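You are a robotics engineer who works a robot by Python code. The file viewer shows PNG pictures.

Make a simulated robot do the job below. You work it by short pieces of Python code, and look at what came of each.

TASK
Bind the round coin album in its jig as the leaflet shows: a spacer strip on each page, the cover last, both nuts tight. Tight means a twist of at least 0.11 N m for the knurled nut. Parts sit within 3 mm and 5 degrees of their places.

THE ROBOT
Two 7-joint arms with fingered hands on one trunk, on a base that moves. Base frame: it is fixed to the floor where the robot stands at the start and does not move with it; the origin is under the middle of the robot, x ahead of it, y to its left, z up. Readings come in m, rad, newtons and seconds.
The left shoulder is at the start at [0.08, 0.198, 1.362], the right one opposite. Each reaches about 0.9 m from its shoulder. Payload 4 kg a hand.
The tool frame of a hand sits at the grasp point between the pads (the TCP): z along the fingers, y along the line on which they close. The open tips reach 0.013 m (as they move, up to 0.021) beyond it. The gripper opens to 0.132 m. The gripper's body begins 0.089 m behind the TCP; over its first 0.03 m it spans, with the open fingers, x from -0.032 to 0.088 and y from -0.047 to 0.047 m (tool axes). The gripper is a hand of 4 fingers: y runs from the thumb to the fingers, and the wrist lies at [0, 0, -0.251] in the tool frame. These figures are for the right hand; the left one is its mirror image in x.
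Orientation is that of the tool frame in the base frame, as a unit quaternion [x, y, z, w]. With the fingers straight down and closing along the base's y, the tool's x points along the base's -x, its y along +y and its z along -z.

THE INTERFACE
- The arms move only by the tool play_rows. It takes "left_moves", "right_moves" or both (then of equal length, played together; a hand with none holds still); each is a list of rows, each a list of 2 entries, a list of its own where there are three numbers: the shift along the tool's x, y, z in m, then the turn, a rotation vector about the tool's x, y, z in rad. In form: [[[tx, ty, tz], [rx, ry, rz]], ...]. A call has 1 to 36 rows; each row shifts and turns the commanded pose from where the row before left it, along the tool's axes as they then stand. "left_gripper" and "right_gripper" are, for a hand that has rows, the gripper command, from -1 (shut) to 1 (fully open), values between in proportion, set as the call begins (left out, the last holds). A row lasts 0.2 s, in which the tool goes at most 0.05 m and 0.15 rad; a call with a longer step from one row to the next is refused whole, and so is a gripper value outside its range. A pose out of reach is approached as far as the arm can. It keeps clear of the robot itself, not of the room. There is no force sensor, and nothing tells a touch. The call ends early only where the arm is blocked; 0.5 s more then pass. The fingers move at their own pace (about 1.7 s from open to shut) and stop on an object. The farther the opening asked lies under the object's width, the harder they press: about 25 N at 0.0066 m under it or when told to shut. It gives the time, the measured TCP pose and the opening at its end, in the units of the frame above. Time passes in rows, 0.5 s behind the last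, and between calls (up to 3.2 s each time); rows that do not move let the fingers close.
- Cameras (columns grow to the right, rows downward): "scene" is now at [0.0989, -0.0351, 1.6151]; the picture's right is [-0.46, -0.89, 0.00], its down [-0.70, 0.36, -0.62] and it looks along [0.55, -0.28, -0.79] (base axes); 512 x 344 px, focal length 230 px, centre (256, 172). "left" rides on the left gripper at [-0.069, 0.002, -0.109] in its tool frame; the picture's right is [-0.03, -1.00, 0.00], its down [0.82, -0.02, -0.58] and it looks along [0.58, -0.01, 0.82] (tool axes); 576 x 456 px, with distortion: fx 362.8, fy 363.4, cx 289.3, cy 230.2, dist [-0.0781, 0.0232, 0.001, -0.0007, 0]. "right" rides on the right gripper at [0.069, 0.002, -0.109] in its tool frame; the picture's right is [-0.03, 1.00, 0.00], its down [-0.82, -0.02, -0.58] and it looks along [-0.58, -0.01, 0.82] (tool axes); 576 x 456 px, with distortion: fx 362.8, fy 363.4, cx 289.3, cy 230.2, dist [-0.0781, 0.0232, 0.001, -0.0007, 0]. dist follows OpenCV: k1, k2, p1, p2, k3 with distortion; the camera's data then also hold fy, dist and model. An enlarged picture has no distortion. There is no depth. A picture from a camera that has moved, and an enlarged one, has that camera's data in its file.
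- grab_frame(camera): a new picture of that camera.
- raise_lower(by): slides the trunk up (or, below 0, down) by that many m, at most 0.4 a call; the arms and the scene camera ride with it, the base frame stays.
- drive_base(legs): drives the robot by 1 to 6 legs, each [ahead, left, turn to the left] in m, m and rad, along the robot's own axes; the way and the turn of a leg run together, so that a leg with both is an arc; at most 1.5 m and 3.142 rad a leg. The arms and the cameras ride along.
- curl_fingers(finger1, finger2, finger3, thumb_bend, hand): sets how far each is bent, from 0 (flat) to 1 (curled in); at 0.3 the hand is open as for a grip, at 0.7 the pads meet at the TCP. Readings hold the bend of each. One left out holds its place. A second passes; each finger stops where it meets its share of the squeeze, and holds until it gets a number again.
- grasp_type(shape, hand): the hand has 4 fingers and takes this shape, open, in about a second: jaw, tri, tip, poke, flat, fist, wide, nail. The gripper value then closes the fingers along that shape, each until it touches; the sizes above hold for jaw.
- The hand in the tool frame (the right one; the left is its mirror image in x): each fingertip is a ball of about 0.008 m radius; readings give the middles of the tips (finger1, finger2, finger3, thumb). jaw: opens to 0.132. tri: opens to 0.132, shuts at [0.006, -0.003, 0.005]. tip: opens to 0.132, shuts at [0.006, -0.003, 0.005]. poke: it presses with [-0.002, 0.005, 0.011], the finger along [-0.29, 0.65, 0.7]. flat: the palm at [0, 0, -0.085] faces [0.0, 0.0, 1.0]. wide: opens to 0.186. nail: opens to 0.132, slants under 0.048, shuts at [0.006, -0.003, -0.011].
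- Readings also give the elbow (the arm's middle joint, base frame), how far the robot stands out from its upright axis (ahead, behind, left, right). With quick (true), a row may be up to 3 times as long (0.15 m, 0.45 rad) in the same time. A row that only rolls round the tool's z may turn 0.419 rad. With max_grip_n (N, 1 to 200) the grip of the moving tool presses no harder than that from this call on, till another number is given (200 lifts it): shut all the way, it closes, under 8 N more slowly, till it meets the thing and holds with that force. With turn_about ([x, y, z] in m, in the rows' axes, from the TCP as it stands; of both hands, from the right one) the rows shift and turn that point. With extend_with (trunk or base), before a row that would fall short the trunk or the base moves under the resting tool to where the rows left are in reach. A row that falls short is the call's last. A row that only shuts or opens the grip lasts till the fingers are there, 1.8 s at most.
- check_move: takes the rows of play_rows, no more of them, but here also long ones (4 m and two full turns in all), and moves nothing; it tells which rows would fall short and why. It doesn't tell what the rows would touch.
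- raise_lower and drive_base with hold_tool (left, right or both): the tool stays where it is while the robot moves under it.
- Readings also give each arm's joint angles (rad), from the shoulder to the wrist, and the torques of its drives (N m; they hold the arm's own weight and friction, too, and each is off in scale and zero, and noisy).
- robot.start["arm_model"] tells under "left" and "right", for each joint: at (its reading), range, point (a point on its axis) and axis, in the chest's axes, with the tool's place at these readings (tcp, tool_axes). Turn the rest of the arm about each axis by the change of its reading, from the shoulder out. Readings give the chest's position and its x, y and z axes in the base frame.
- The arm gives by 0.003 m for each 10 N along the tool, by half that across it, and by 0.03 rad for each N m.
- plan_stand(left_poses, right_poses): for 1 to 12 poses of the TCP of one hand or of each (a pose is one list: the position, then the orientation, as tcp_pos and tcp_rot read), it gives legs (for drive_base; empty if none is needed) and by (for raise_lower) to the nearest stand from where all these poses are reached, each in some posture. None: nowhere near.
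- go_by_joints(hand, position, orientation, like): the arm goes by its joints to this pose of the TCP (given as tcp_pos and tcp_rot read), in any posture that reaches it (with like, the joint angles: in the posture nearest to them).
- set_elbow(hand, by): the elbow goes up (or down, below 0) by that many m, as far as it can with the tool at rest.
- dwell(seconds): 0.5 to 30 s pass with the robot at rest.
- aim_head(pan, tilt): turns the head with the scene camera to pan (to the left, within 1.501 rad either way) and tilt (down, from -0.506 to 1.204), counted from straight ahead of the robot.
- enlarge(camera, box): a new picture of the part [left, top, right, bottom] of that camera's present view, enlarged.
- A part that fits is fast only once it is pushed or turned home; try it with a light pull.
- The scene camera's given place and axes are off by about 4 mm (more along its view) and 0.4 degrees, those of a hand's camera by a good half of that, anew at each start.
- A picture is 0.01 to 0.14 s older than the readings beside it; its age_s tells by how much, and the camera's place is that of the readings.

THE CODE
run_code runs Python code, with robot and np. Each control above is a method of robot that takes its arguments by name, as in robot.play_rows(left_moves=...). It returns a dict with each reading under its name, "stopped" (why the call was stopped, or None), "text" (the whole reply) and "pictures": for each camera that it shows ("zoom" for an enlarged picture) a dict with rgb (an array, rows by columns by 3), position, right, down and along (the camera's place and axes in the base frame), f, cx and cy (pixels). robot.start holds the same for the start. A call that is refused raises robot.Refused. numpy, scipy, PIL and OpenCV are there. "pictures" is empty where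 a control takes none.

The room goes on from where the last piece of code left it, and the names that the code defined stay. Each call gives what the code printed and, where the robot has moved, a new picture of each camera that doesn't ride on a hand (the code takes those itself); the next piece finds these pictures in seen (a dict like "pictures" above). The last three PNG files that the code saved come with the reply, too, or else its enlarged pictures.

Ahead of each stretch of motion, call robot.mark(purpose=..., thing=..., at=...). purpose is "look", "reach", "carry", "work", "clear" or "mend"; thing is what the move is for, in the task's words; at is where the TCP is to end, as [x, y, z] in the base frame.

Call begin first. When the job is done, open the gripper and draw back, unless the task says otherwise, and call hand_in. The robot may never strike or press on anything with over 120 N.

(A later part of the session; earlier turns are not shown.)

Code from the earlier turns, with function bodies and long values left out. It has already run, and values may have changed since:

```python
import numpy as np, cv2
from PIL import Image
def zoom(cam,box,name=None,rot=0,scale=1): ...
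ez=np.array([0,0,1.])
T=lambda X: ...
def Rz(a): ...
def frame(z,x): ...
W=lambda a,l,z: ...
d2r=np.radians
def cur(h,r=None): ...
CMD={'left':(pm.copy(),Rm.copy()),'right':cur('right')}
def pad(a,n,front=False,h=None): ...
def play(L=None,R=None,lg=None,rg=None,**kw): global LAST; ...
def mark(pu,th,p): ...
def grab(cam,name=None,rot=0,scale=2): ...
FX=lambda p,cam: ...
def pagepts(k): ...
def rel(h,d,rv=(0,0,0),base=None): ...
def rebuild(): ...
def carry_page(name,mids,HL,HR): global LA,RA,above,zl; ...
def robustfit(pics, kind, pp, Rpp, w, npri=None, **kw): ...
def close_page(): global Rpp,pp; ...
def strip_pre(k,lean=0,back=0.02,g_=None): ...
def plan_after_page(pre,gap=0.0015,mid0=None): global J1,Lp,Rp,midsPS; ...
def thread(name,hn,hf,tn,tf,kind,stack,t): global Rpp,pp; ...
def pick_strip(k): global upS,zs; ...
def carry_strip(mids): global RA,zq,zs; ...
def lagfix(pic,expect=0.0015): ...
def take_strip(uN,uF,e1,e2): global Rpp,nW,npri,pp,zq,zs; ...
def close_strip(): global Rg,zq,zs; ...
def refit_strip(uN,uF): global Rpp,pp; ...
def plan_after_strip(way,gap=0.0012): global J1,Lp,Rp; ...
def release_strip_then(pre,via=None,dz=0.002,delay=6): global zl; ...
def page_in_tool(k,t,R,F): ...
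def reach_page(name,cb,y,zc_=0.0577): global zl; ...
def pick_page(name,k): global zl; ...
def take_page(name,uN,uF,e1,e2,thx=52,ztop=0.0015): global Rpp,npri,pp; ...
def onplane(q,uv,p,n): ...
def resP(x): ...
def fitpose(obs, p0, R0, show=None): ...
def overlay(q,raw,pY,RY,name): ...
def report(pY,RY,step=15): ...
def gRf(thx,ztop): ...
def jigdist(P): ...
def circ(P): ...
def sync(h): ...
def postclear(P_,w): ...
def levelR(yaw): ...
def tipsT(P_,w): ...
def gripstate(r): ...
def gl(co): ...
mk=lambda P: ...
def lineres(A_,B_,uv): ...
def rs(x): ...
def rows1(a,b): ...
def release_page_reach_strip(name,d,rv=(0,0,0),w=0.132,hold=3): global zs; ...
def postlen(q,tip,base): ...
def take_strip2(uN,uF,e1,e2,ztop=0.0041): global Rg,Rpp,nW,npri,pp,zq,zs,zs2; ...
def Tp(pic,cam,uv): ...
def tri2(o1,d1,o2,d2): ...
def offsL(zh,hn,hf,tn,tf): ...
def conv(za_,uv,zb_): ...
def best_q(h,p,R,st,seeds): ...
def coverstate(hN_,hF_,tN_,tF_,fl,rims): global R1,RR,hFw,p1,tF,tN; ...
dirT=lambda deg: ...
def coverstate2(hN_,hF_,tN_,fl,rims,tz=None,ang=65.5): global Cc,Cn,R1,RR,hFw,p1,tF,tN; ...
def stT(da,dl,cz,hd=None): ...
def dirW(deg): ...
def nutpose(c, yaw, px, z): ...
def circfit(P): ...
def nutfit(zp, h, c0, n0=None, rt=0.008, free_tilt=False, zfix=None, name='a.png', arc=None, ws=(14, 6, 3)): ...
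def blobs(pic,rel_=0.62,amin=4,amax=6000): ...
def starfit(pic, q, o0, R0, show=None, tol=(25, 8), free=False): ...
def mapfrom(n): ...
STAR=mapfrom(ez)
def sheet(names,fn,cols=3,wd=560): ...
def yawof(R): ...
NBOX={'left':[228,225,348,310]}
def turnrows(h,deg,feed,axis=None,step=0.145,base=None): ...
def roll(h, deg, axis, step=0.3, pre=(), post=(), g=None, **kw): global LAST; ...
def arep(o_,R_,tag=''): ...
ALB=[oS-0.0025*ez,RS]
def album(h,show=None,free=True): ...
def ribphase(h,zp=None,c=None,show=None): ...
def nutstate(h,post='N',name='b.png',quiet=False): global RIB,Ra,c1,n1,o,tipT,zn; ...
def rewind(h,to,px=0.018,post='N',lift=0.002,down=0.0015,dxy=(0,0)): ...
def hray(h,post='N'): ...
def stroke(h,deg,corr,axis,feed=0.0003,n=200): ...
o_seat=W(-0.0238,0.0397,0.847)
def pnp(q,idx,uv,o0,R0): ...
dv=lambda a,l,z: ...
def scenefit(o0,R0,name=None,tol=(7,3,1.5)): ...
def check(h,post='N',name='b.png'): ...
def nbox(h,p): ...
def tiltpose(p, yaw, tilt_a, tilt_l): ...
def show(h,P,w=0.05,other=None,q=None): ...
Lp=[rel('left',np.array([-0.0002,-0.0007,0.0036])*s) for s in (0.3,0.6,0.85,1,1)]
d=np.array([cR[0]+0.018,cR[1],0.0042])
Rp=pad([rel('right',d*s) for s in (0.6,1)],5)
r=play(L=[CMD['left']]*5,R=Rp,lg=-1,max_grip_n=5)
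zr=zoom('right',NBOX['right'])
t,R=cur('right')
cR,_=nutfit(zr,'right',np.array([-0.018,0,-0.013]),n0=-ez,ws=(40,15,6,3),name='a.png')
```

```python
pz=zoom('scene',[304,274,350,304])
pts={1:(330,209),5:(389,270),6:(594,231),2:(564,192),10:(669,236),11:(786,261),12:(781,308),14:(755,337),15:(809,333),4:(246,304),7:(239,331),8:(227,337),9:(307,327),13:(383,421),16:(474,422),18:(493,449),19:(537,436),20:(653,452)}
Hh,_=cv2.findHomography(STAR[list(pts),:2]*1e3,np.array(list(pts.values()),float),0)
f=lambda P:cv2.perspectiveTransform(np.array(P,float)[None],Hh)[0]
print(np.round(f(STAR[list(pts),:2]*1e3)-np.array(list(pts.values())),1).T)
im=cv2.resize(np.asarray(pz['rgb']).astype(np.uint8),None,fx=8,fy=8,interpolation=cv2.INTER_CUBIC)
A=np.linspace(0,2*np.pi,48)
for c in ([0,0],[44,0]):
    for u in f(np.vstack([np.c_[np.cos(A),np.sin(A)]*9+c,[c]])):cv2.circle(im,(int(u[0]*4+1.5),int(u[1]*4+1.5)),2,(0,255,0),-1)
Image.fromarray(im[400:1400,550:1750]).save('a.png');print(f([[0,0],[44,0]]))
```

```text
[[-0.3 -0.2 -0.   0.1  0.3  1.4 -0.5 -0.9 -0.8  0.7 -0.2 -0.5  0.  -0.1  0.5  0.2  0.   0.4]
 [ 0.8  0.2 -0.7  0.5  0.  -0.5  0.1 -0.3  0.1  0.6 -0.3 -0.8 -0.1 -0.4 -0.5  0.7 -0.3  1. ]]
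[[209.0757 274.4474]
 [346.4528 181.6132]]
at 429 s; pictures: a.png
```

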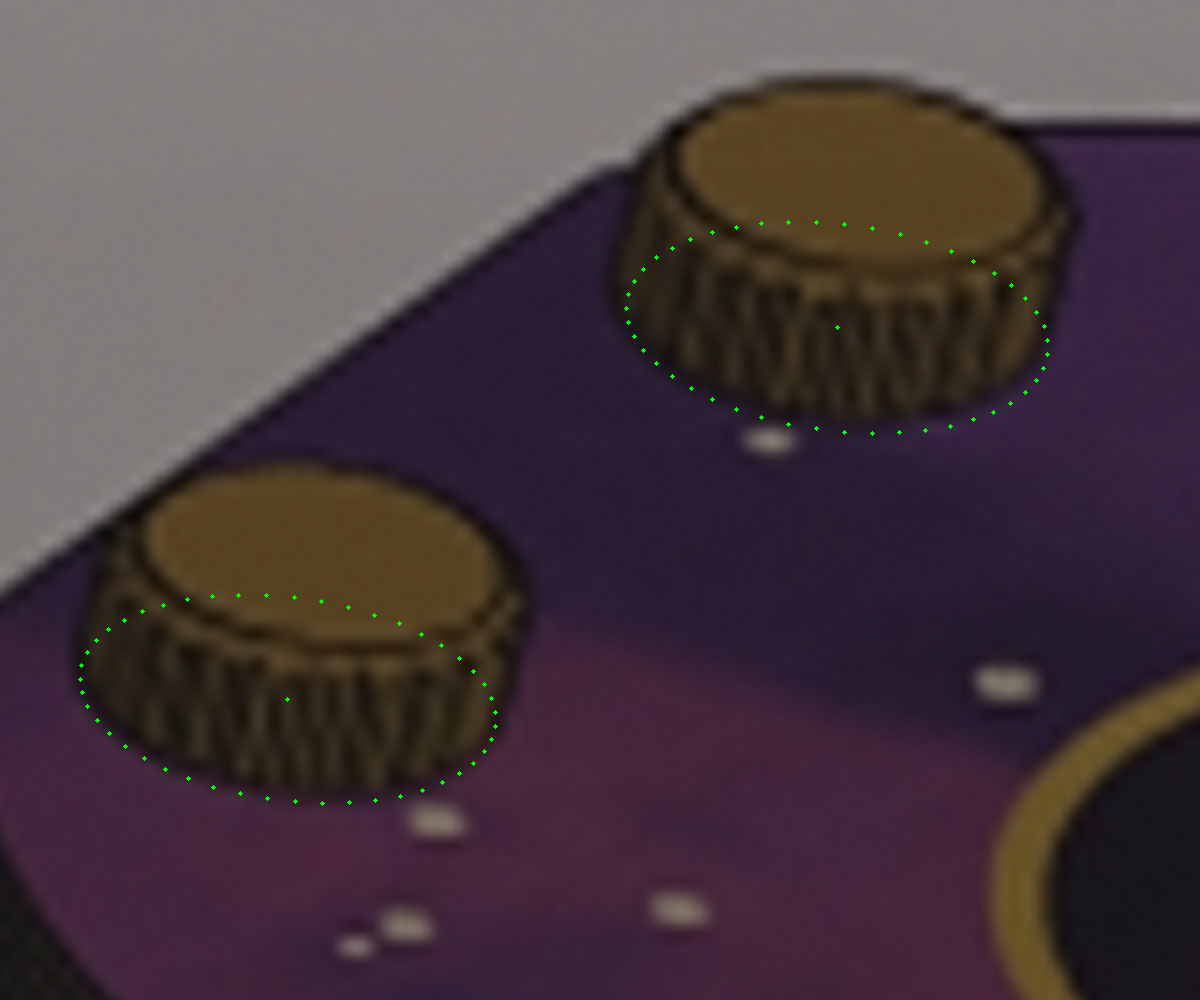

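```python
C,Rc=CMD['left'];y0=yawof(Rc);cA=np.array([-0.0038,-0.0347]);yA=49.2
def albnut(cen,yaw):return cen+Rz(d2r(yaw))[:2,:2]@np.array([-0.022,0.0402])
n0_=albnut(cA,yA);c0=C+0.018*Rc[:,0];print(n0_,T(c0))
def carrypose(s):
    n_=albnut(cA*(1-s),yA*(1-s))-n0_;return nutpose(c0+dv(n_[0],n_[1],0),y0-yA*s,0.018,C[2])
Lp=[carrypose(s) for s in (0.03,0.1,0.19,0.29,0.39,0.49,0.59,0.68,0.75,0.8)]
Rp=pad([rel('right',[0.0007,-0.0007,0.0007])],len(Lp))
mark('mend','coin album',Lp[-1][0]);r=play(L=Lp,R=Rp)
nn=albnut(cA*0.2,yA*0.2);ALB[:]=[W(nn[0],nn[1],0.849),frame(ez,dirW(yA*0.2+2))]
check('left');grab('left','c.png',0,2)
zr=zoom('right',NBOX['right']);t,R=cur('right')
cR,_=nutfit(zr,'right',np.array([-0.018,0,-0.014]),n0=-ez,ws=(40,15,6,3),name='a.png');print(T(t+R@cR),r['right_fingertips'],r['right_joint torques'])
```

```text
[-0.0486 -0.0251] [-0.0491 -0.0248  0.8489]
left T [-0.0448  0.0401  0.8481] err mm [ 0.4  1.  -0.8] deg [-0.1   0.31 -0.1 ] w 0.0037 q [-0.124, -0.841, 0.953, 1.688, 0.824, -2.267, -1.255]
right T [ 0.0647 -0.6493  0.7972] err mm [ 0.3  0.1 -1. ] deg [-0.03 -0.16 -0.12] w 0.0273 q [0.819, 0.068, 0.592, 0.984, 2.471, 2.018, -1.443]
t 431.7 chest [0.2207, -0.0798, 1.3396]
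stars 10 rms 0.3 corr mm [-1.8 -0.1 -0.1] deg [0.31 0.52 3.6 ]
 near post base [-0.0307  0.03    0.8491] centre [ 0.0011 -0.0027  0.8487] yaw 15.44 n (a,l) deg [ 0.58 -0.18]
stars 10 rms 0.29 corr mm [0. 0. 0.] deg [ 0.01 -0.01  0.01]
 near post base [-0.0307  0.0299  0.8491] centre [ 0.0011 -0.0028  0.8487] yaw 15.45 n (a,l) deg [ 0.57 -0.19]
top [ 18.46   0.69 -13.21] r 8.0 tilt deg [0. 0.] inl 1.0
nut top in album mm [ 0.73 -0.69 12.17] post in tool [17.36  0.75 -1.05] ribs tool (1.7, 0.058) ribs album 5.6 tq7 0.24
height by ray 13.27 miss [-0.   -0.09 -0.  ]
tips [[-0.0183, 0.0044, -0.0108], [0.0182, 0.016, -0.011], [0.0178, -0.0137, -0.0109], [-0.0181, -0.0084, -0.0114]] tq [-0.32, 0.2, 6.6, 6.4, -0.23, -0.11, 0.24]
top [-18.17   0.48 -14.81] r 8.0 tilt deg [-0.  0.] inl 0.97
[ 0.0643 -0.6311  0.812 ] [[0.0186, 0.0218, -0.0107], [-0.0177, 0.0223, -0.0102], [-0.0184, -0.0211, -0.0108], [0.0175, -0.0219, -0.0107]] [0.22, 8.28, 12.79, 8.67, 0.01, 0.03, 0.02]
at 432 s; pictures: scene, b.png, c.png, a.png
```

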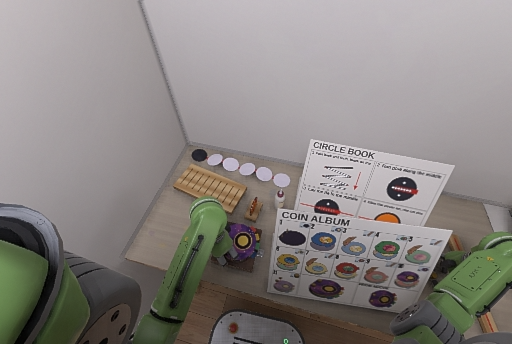

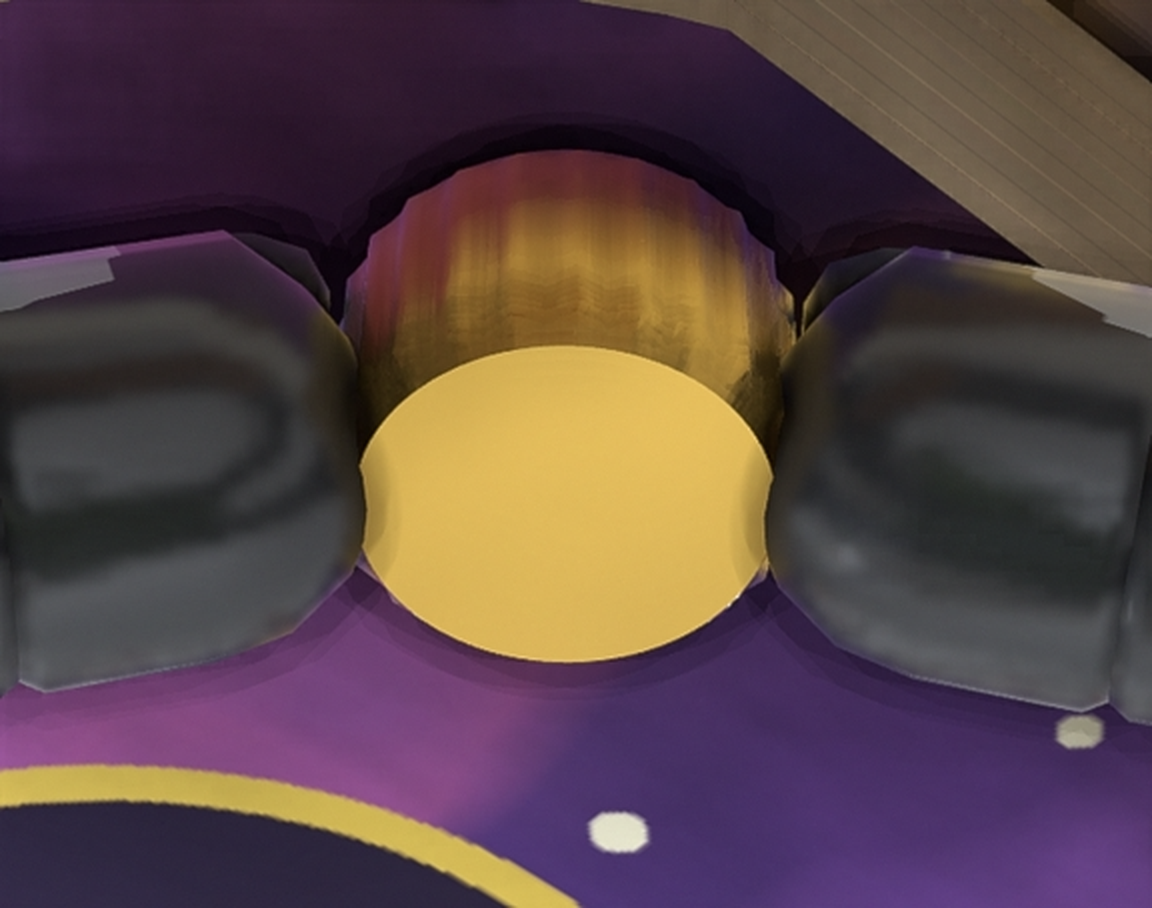

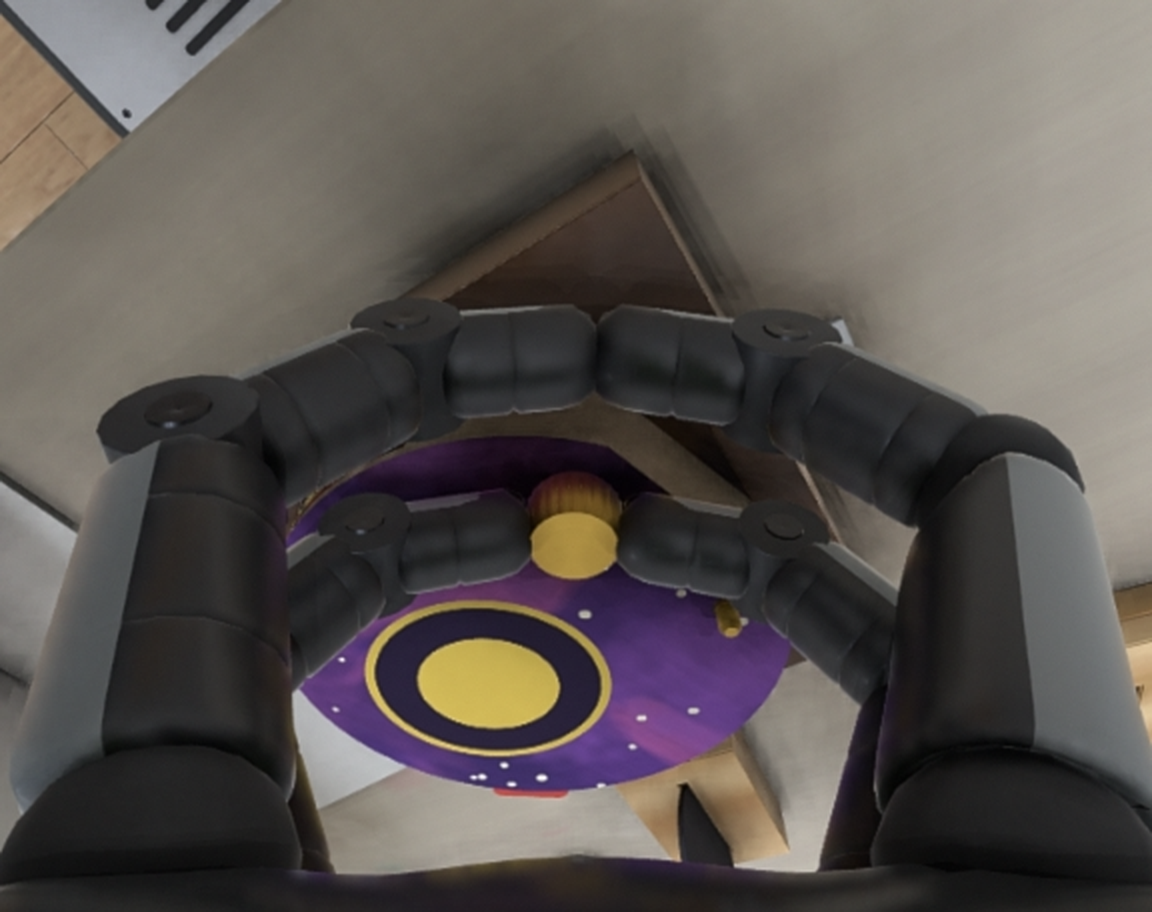

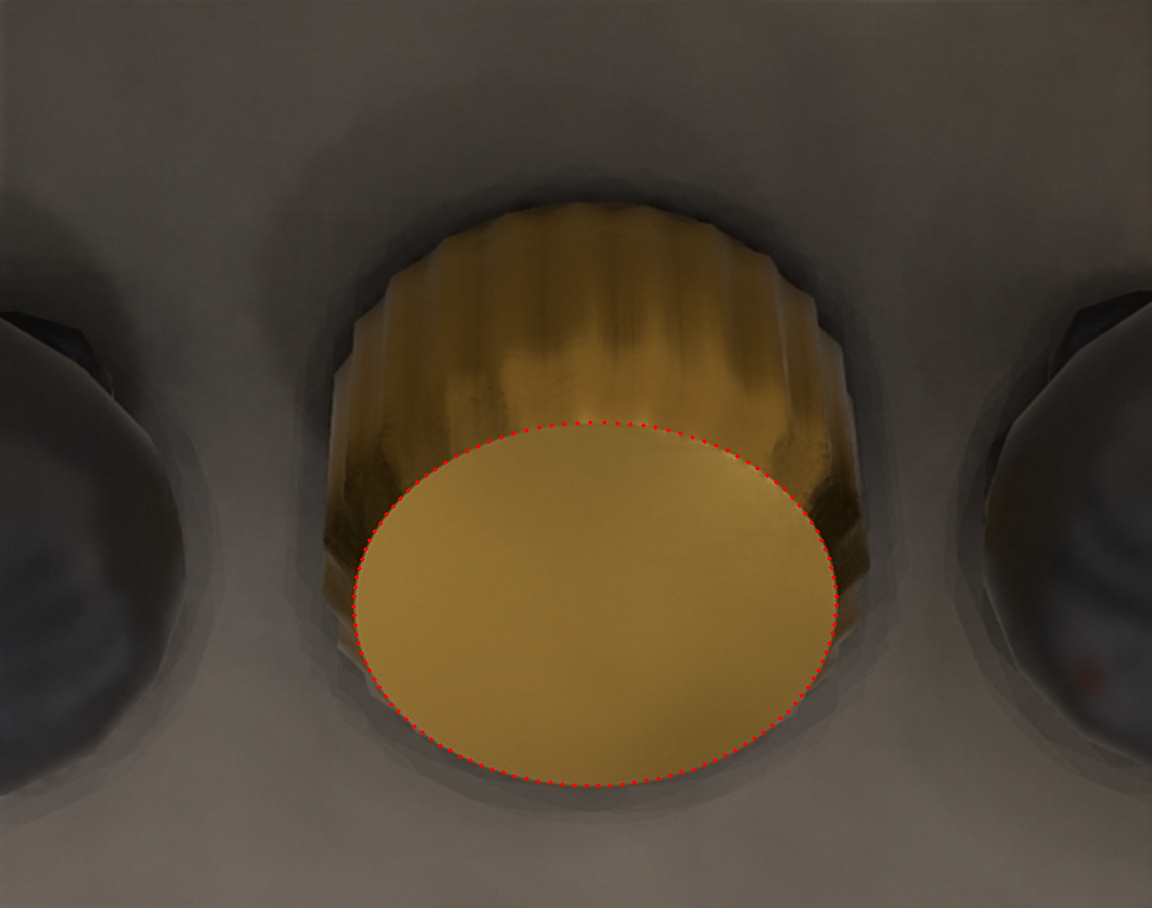

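```python
C,Rc=CMD['left'];y0=yawof(Rc);c0=C+0.018*Rc[:,0];print(T(c0))
cA=np.array([0.0007,-0.0032]);yA=15.4;n0_=albnut(cA,yA);print(n0_)
Lp=[carrypose(s) for s in (0.1,0.28,0.48,0.68,0.85,0.96,1)]
Lp+=[(Lp[-1][0]-0.0011*k*ez,Lp[-1][1]) for k in (1,2)];print(T(Lp[-1][0]+0.018*Lp[-1][1][:,0]))
mark('mend','coin album',Lp[-1][0]);r=play(L=Lp,R=[CMD['right']]*len(Lp),rg=-1,max_grip_n=5)
ALB[:]=[W(-0.022,0.0402,0.847),frame(ez,dirW(0.5))]
check('left');on,Rn=scenefit(W(-0.0248,0.0401,0.853),frame(ez,dirW(0.5)),'c.png')
zr=zoom('right',NBOX['right']);t,R=cur('right')
cR,_=nutfit(zr,'right',np.array([-0.018,0,-0.014]),n0=-ez,ws=(40,15,6,3),name='a.png',arc=lambda a:(np.abs(np.sin(np.radians(a)))<0.93));print(T(t+R@cR),r['right_fingertips'],r['right_joint torques'])
```

```text
[-0.0298  0.0291  0.8489]
[-0.0312  0.0297]
[-0.0206  0.0396  0.8467]
left T [-0.0314  0.0529  0.8461] err mm [ 1.  -0.6 -0.6] deg [-0.03  0.16 -0.22] w 0.0037 q [-0.07, -0.775, 0.913, 1.682, 0.841, -2.295, -1.566]
right T [ 0.0646 -0.6491  0.7968] err mm [ 0.2  0.3 -1.4] deg [-0.   -0.   -0.12] w 0.0054 q [0.819, 0.068, 0.592, 0.984, 2.471, 2.016, -1.442]
t 433.7 chest [0.2205, -0.0797, 1.3396]
stars 2 rms 0.07 corr mm [-5.3 -5.1 -6.3] deg [ 1.15 -0.77 -2.77]
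 near post base [-0.0217  0.0476  0.8533] centre [-0.0013  0.0067  0.8527] yaw -2.28 n (a,l) deg [-0.78 -1.13]
stars 2 rms 0.06 corr mm [-3.2  1.7 -3.1] deg [-0.01 -0.01  2.66]
 near post base [-0.0251  0.0489  0.8564] centre [-0.0028  0.0091  0.8559] yaw 0.38 n (a,l) deg [-0.79 -1.13]
top [  8.98   0.7  -22.61] r 8.0 tilt deg [-0.  0.] inl 0.39
nut top in album mm [-0.77 -2.99 12.38] post in tool [  7.15  -2.16 -10.31] ribs tool (13.3, 0.046) ribs album 2.7 tq7 0.19
height by ray 14.39 miss [-0.03  2.51  0.07]
tips [[-0.0183, 0.0044, -0.0108], [0.0182, 0.0153, -0.0112], [0.0178, -0.0137, -0.0109], [-0.0181, -0.0084, -0.0114]] tq [-0.13, 1.26, 6.9, 6.97, 0.5, 0.42, 0.19]
stars 3 rms 0.56 corr mm [ 19.4   0.5 -41. ] deg [ 1.15  2.28 -3.15]
scene near post base [-0.0066  0.0469  0.812 ] centre [0.0135 0.0059 0.8103] yaw -2.63 n (a,l) deg [ 2.25 -1.19]
top [-17.08   0.34 -16.49] r 8.0 tilt deg [-0. -0.] inl 0.83
[ 0.0643 -0.632   0.8133] [[0.0185, 0.0042, -0.011], [-0.0182, 0.0149, -0.0119], [-0.0178, -0.0155, -0.0116], [0.0185, -0.0079, -0.0105]] [0.4, 9.01, 12.71, 8.03, 0.07, 0.01, -0.02]
at 434 s; pictures: scene, b.png, c.png, a.png
```

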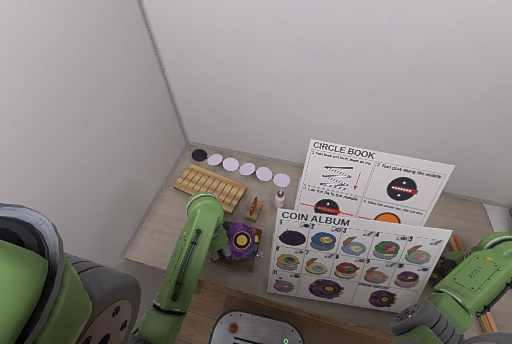

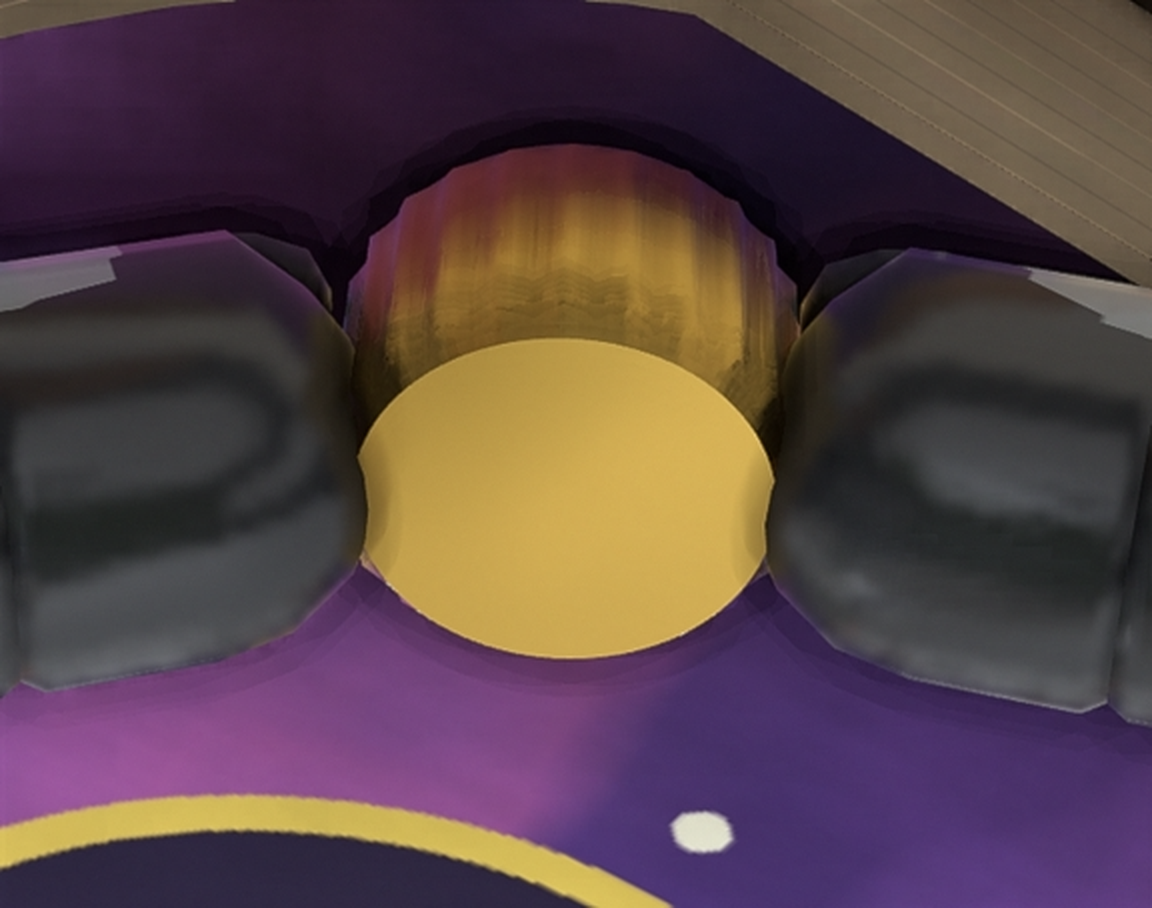

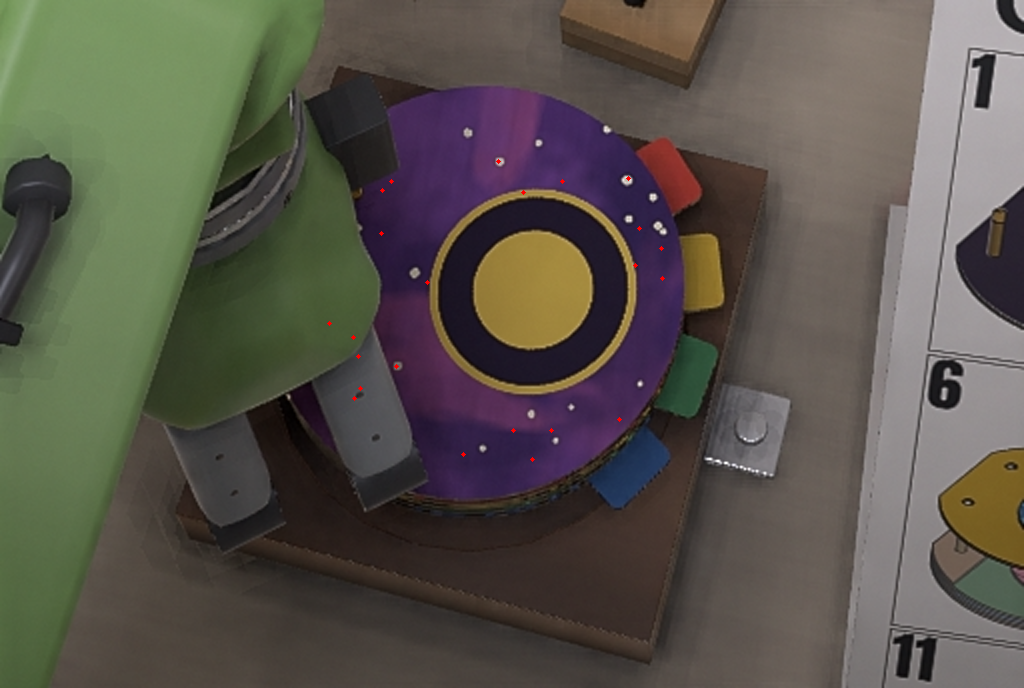

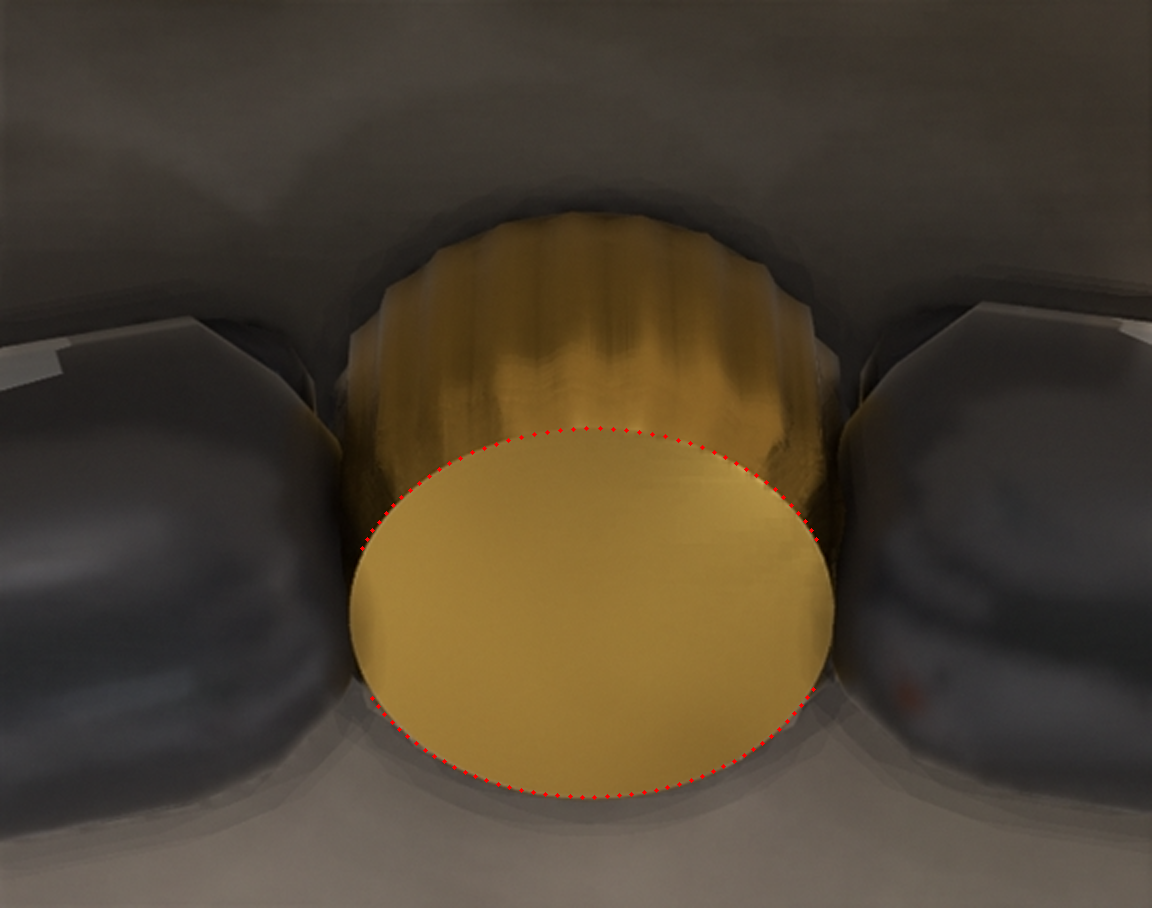

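```python
ALB[:]=[W(-0.0205,0.0396,0.848),frame(ez,dirW(7))]
album('left','a.png');check('left')
qs=FX(zoom('scene',[205,215,275,275]),'scene')
now=np.array([(467,132),(499,161),(538,143),(607,129),(627,180),(653,197),(628,219),(662,231),(640,384),(571,407),(531,414),(555,440),(482,448),(414,273),(397,366)],float)
on,Rn=pnp(qs,[2,6,10,11,12,15,14,17,20,19,16,18,13,5,9],now,o_seat,frame(ez,dirW(7)));on,Rn=scenefit(on,Rn,None,(3,1.5))
zoom('left',[200,60,400,210],'c.png',0,2);
```

```text
stars 12 rms 0.29 corr mm [-0.1  0.1  0.7] deg [ 0.82 -1.18 -0.5 ]
 near post base [-0.0206  0.0396  0.8473] centre [0.0058 0.0024 0.8471] yaw 6.5 n (a,l) deg [-1.08 -0.95]
stars 12 rms 0.29 corr mm [ 0.  0. -0.] deg [ 0.01 -0.01  0.01]
 near post base [-0.0206  0.0396  0.8473] centre [0.0058 0.0024 0.8471] yaw 6.51 n (a,l) deg [-1.09 -0.96]
stars 12 rms 0.28 corr mm [0. 0. 0.] deg [-0. -0.  0.]
 near post base [-0.0206  0.0396  0.8473] centre [0.0058 0.0024 0.8471] yaw 6.51 n (a,l) deg [-1.09 -0.96]
top [ 18.17   0.73 -13.22] r 8.0 tilt deg [0. 0.] inl 0.99
nut top in album mm [ 0.75 -0.77 12.05] post in tool [17.12  0.57 -1.17] ribs tool (0.3, 0.06) ribs album 10.8 tq7 0.19
height by ray 13.23 miss [ 0.   -0.2  -0.01]
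tips [[-0.0183, 0.0044, -0.0108], [0.0182, 0.0153, -0.0112], [0.0178, -0.0137, -0.0109], [-0.0181, -0.0084, -0.0114]] tq [-0.13, 1.26, 6.9, 6.97, 0.5, 0.42, 0.19]
rms 0.72
stars 9 rms 0.11 corr mm [ 0.7  0.  -2. ] deg [-0.16 -0.08  0.05]
scene near post base [-0.0235  0.0389  0.8565] centre [0.003  0.0018 0.8558] yaw 6.63 n (a,l) deg [-0.75 -1.6 ]
at 434 s; pictures: a.png, b.png, c.png
```

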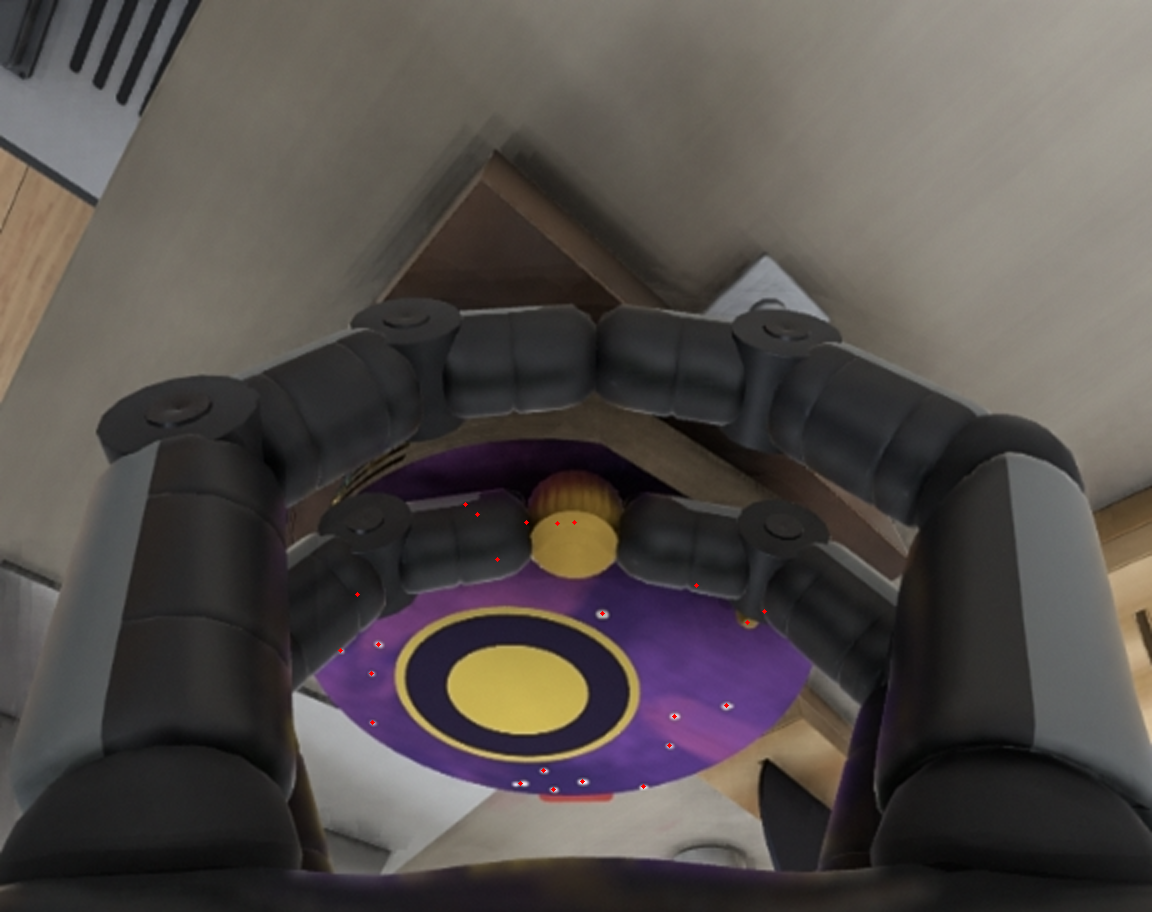

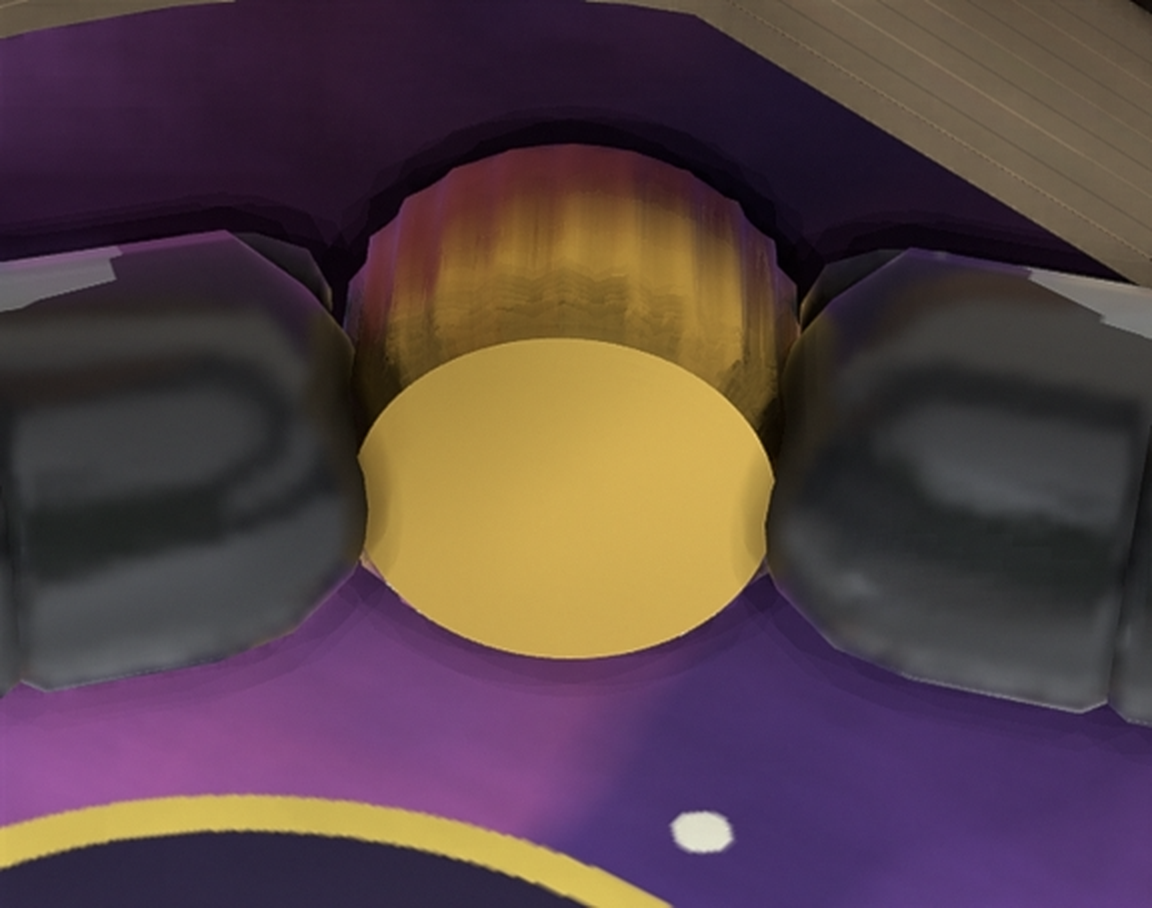

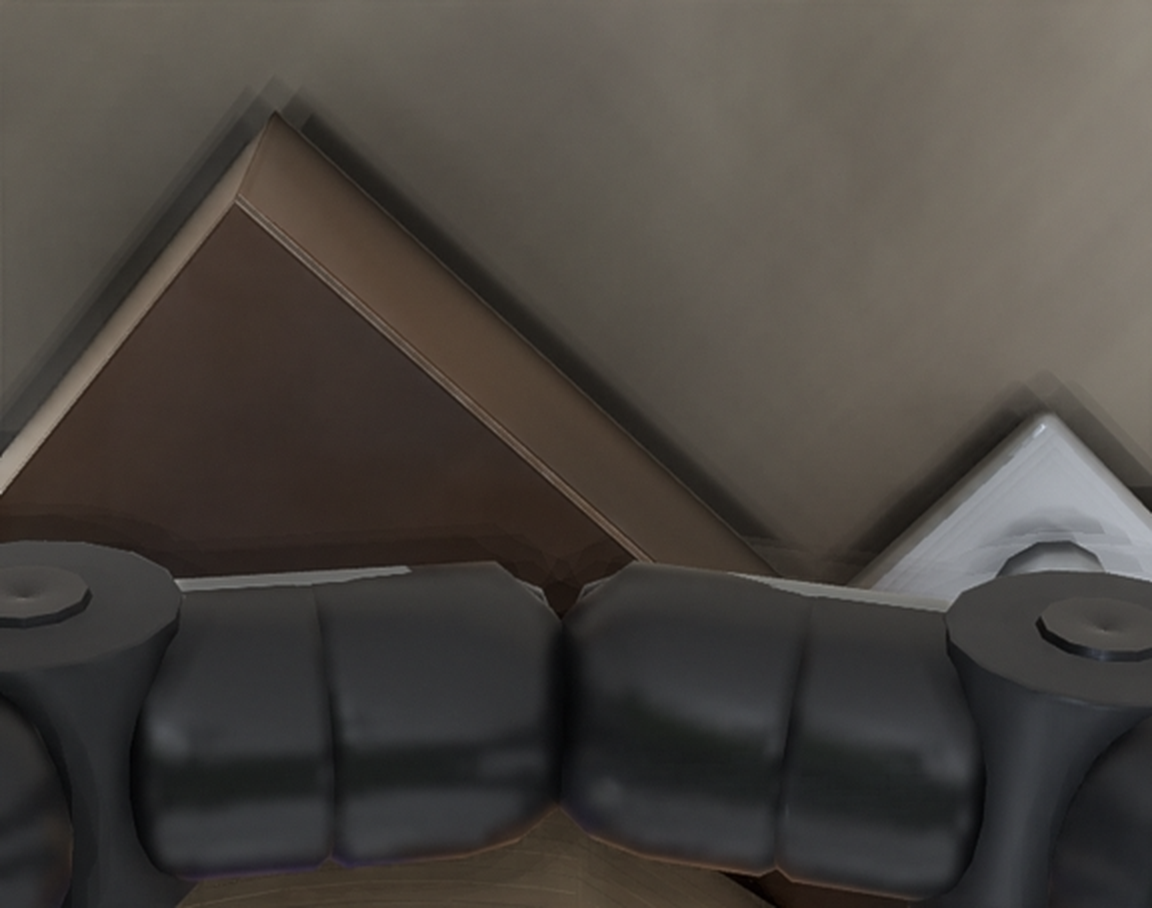

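```python
C,Rc=CMD['left'];y0=yawof(Rc);c0=C+0.018*Rc[:,0]
Lp=[nutpose(c0+dv(-0.0065*s,-0.0045*s,0),y0,0.018,C[2]) for s in (0.25,0.55,0.85,1)]
Rp=[rel('right',[0,0,-z]) for z in (0.006,0.014,0.022,0.03)]
mark('mend','coin album',Lp[-1][0]);r=play(L=Lp,R=Rp)
ALB[:]=[W(-0.027,0.0351,0.847),frame(ez,dirW(8))]
album('left');check('left');on,Rn=scenefit(on+dv(-0.0065,-0.0045,0),frame(ez,dirW(8)),'c.png')
zr=zoom('right',NBOX['right']);t,R=cur('right')
cR,_=nutfit(zr,'right',cR,n0=-ez,ws=(40,15,6,3),name='a.png',arc=lambda a:(np.abs(np.sin(np.radians(a)))<0.96));print(r['right_fingertips'])
```

```text
left T [-0.0373  0.0489  0.8471] err mm [ 1.7 -0.3  0.4] deg [-0.13  0.22 -0.22] w 0.0038 q [-0.086, -0.796, 0.901, 1.688, 0.813, -2.251, -1.578]
right T [ 0.064  -0.6489  0.8287] err mm [-0.3  0.7  0.5] deg [-0.19 -0.13 -0.12] w 0.0056 q [0.82, 0.038, 0.667, 1.002, 2.423, 2.105, -1.494]
t 434.9 chest [0.2213, -0.0808, 1.347]
stars 12 rms 0.22 corr mm [ 0.2 -1.  -1.5] deg [ 0.43 -1.05  1.3 ]
 near post base [-0.0261  0.0356  0.8485] centre [ 0.0021 -0.0003  0.8486] yaw 9.29 n (a,l) deg [-0.97 -0.58]
stars 11 rms 0.23 corr mm [-0.  0. -0.] deg [ 0.   -0.02  0.02]
 near post base [-0.0261  0.0356  0.8485] centre [ 0.002  -0.0003  0.8486] yaw 9.32 n (a,l) deg [-0.99 -0.58]
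stars 12 rms 0.22 corr mm [ 0. -0.  0.] deg [ 0.    0.01 -0.01]
 near post base [-0.0261  0.0356  0.8485] centre [ 0.002  -0.0003  0.8486] yaw 9.3 n (a,l) deg [-0.98 -0.58]
top [ 18.27   0.51 -13.49] r 8.0 tilt deg [0. 0.] inl 1.0
nut top in album mm [ 0.55 -0.69 12.09] post in tool [17.44  0.32 -1.4 ] ribs tool (13.9, 0.057) ribs album 12.2 tq7 0.16
height by ray 13.07 miss [ 0.   -0.11 -0.  ]
tips [[-0.0183, 0.0044, -0.0108], [0.0182, 0.0153, -0.0112], [0.0178, -0.0137, -0.0109], [-0.0181, -0.0084, -0.0114]] tq [-0.31, 1.28, 6.37, 6.4, 0.35, 0.0, 0.16]
stars 10 rms 0.15 corr mm [ 0.8  0.7 -0.8] deg [ 0.51 -0.65  1.38]
scene near post base [-0.0295  0.0353  0.8558] centre [-0.0012 -0.0006  0.8557] yaw 9.37 n (a,l) deg [-0.57 -0.6 ]
top [-16.99   0.41 -16.63] r 8.0 tilt deg [-0. -0.] inl 0.8
[[0.0185, 0.0042, -0.011], [-0.0182, 0.0149, -0.0119], [-0.0178, -0.0155, -0.0116], [0.0185, -0.0079, -0.0105]]
at 435 s; pictures: scene, b.png, c.png, a.png
```

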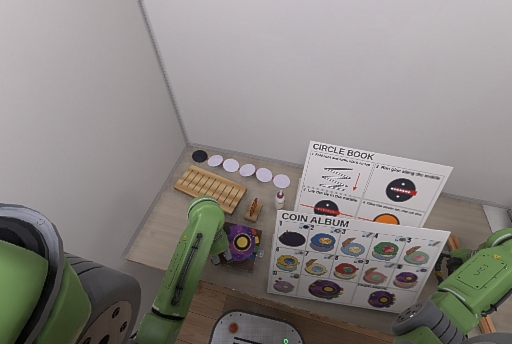

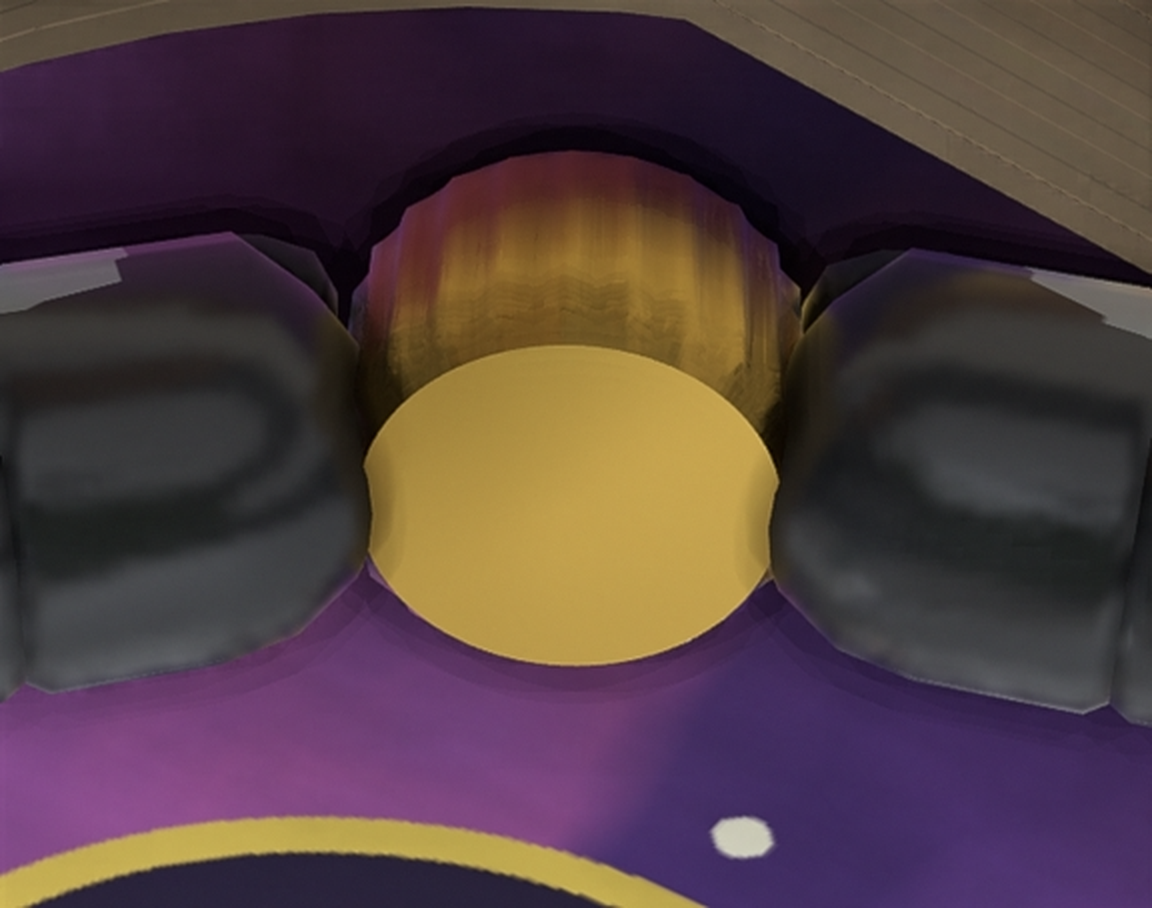

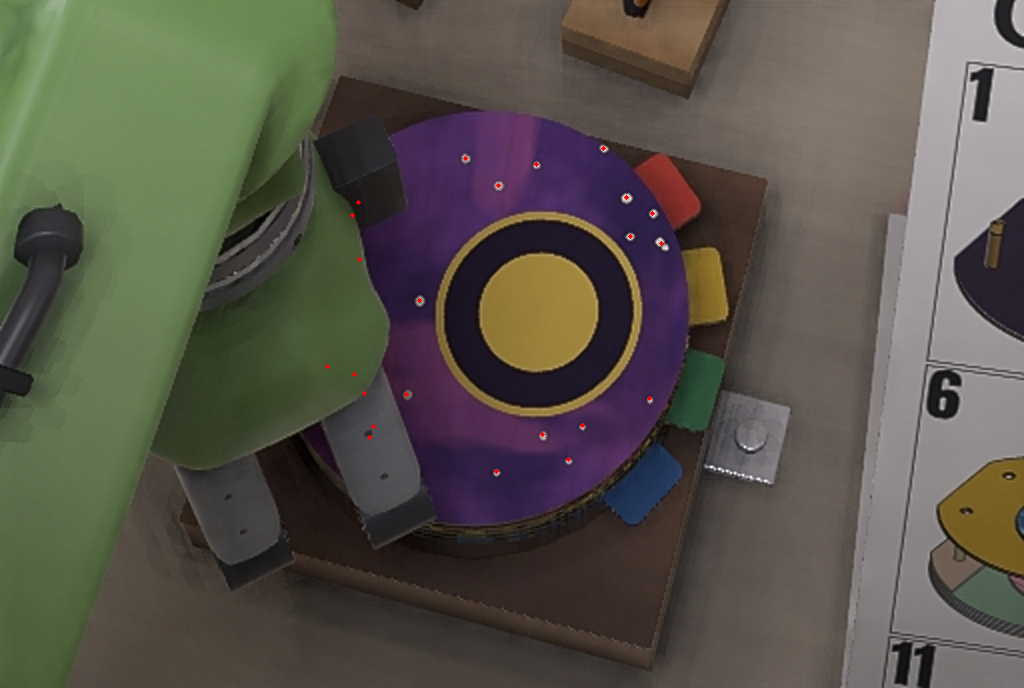

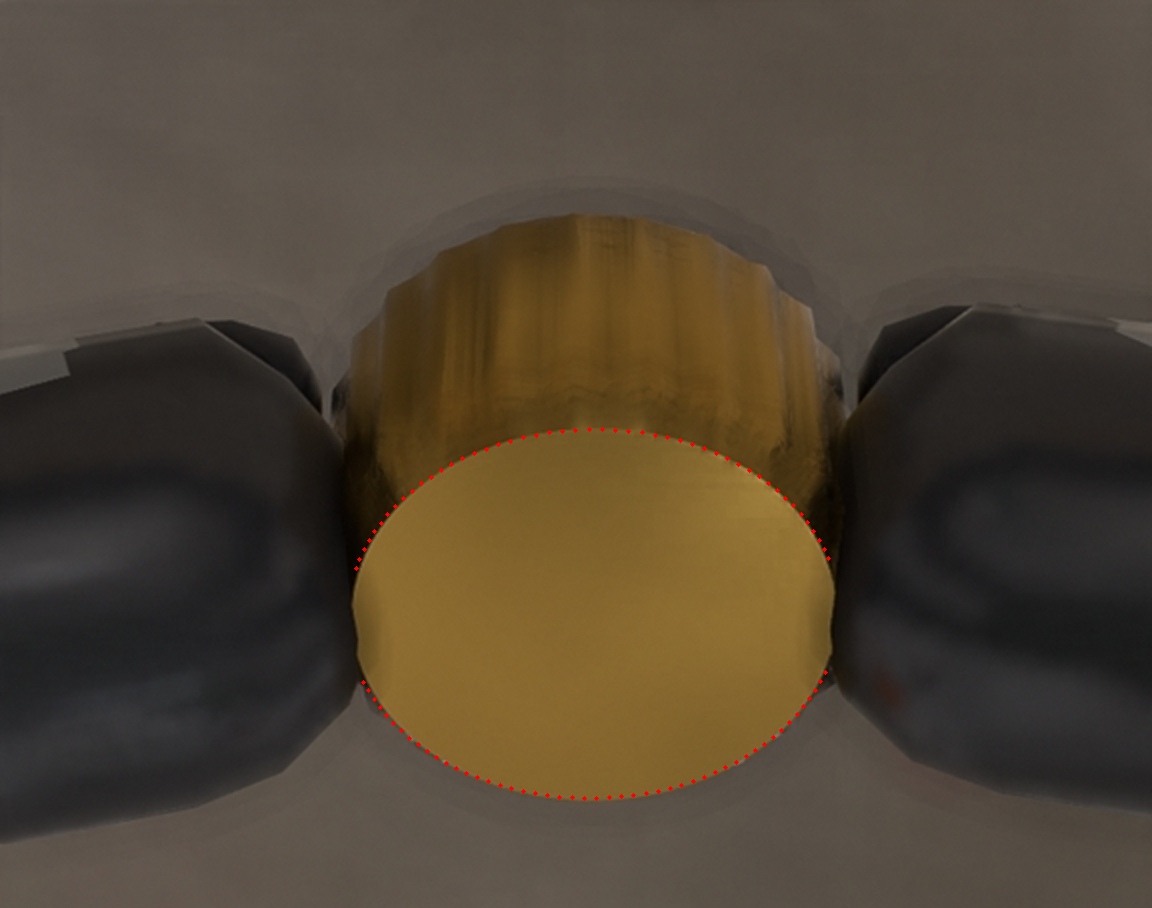

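```python
C,Rc=CMD['left'];y0=yawof(Rc);c0=C+0.018*Rc[:,0]
Lp=[nutpose(c0+dv(-0.004*s,-0.0025*s,0),y0-3*s,0.018,C[2]) for s in (0.35,0.75,1)]
mark('mend','coin album',Lp[-1][0]);r=play(L=Lp)
ALB[:]=[W(-0.030,0.033,0.847),frame(ez,dirW(10.5))]
album('left');check('left');on,Rn=scenefit(on+dv(-0.004,-0.0025,0),frame(ez,dirW(10.5)),'c.png')
```

```text
left T [-0.0422  0.0463  0.847 ] err mm [-0.  -0.5  0.3] deg [-0.12  0.23 -0.12] w 0.004 q [-0.094, -0.803, 0.895, 1.7, 0.813, -2.253, -1.62]
t 435.8 chest [0.2213, -0.0807, 1.347]
stars 13 rms 0.56 corr mm [-0.6  1.3 -1.6] deg [ 0.44 -1.06  0.96]
 near post base [-0.0314  0.0327  0.8486] centre [-0.0019 -0.0021  0.8487] yaw 11.46 n (a,l) deg [-0.96 -0.63]
stars 13 rms 0.55 corr mm [ 0.  0. -0.] deg [ 0.02 -0.01  0.01]
 near post base [-0.0314  0.0327  0.8486] centre [-0.0019 -0.0021  0.8487] yaw 11.47 n (a,l) deg [-0.97 -0.65]
stars 13 rms 0.55 corr mm [ 0.1 -0.   0. ] deg [-0.   -0.01  0.  ]
 near post base [-0.0314  0.0327  0.8486] centre [-0.0019 -0.0022  0.8487] yaw 11.48 n (a,l) deg [-0.97 -0.65]
top [ 18.03   0.33 -13.72] r 8.0 tilt deg [0. 0.] inl 1.0
nut top in album mm [ 0.24 -0.59 12.16] post in tool [17.4  -0.02 -1.57] ribs tool (13.5, 0.055) ribs album 1.8 tq7 0.15
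height by ray 12.87 miss [-0.    0.05  0.  ]
tips [[-0.0183, 0.0044, -0.0108], [0.0182, 0.0153, -0.0112], [0.0178, -0.0137, -0.0109], [-0.0181, -0.0084, -0.0114]] tq [-0.25, 0.65, 5.85, 5.94, 0.88, 0.17, 0.15]
stars 10 rms 0.14 corr mm [ 0.4  0.6 -0.2] deg [ 0.43 -0.67  1.4 ]
scene near post base [-0.0333  0.0335  0.8556] centre [-0.0035 -0.0011  0.8556] yaw 11.9 n (a,l) deg [-0.58 -0.55]
at 436 s; pictures: scene, b.png, c.png
```

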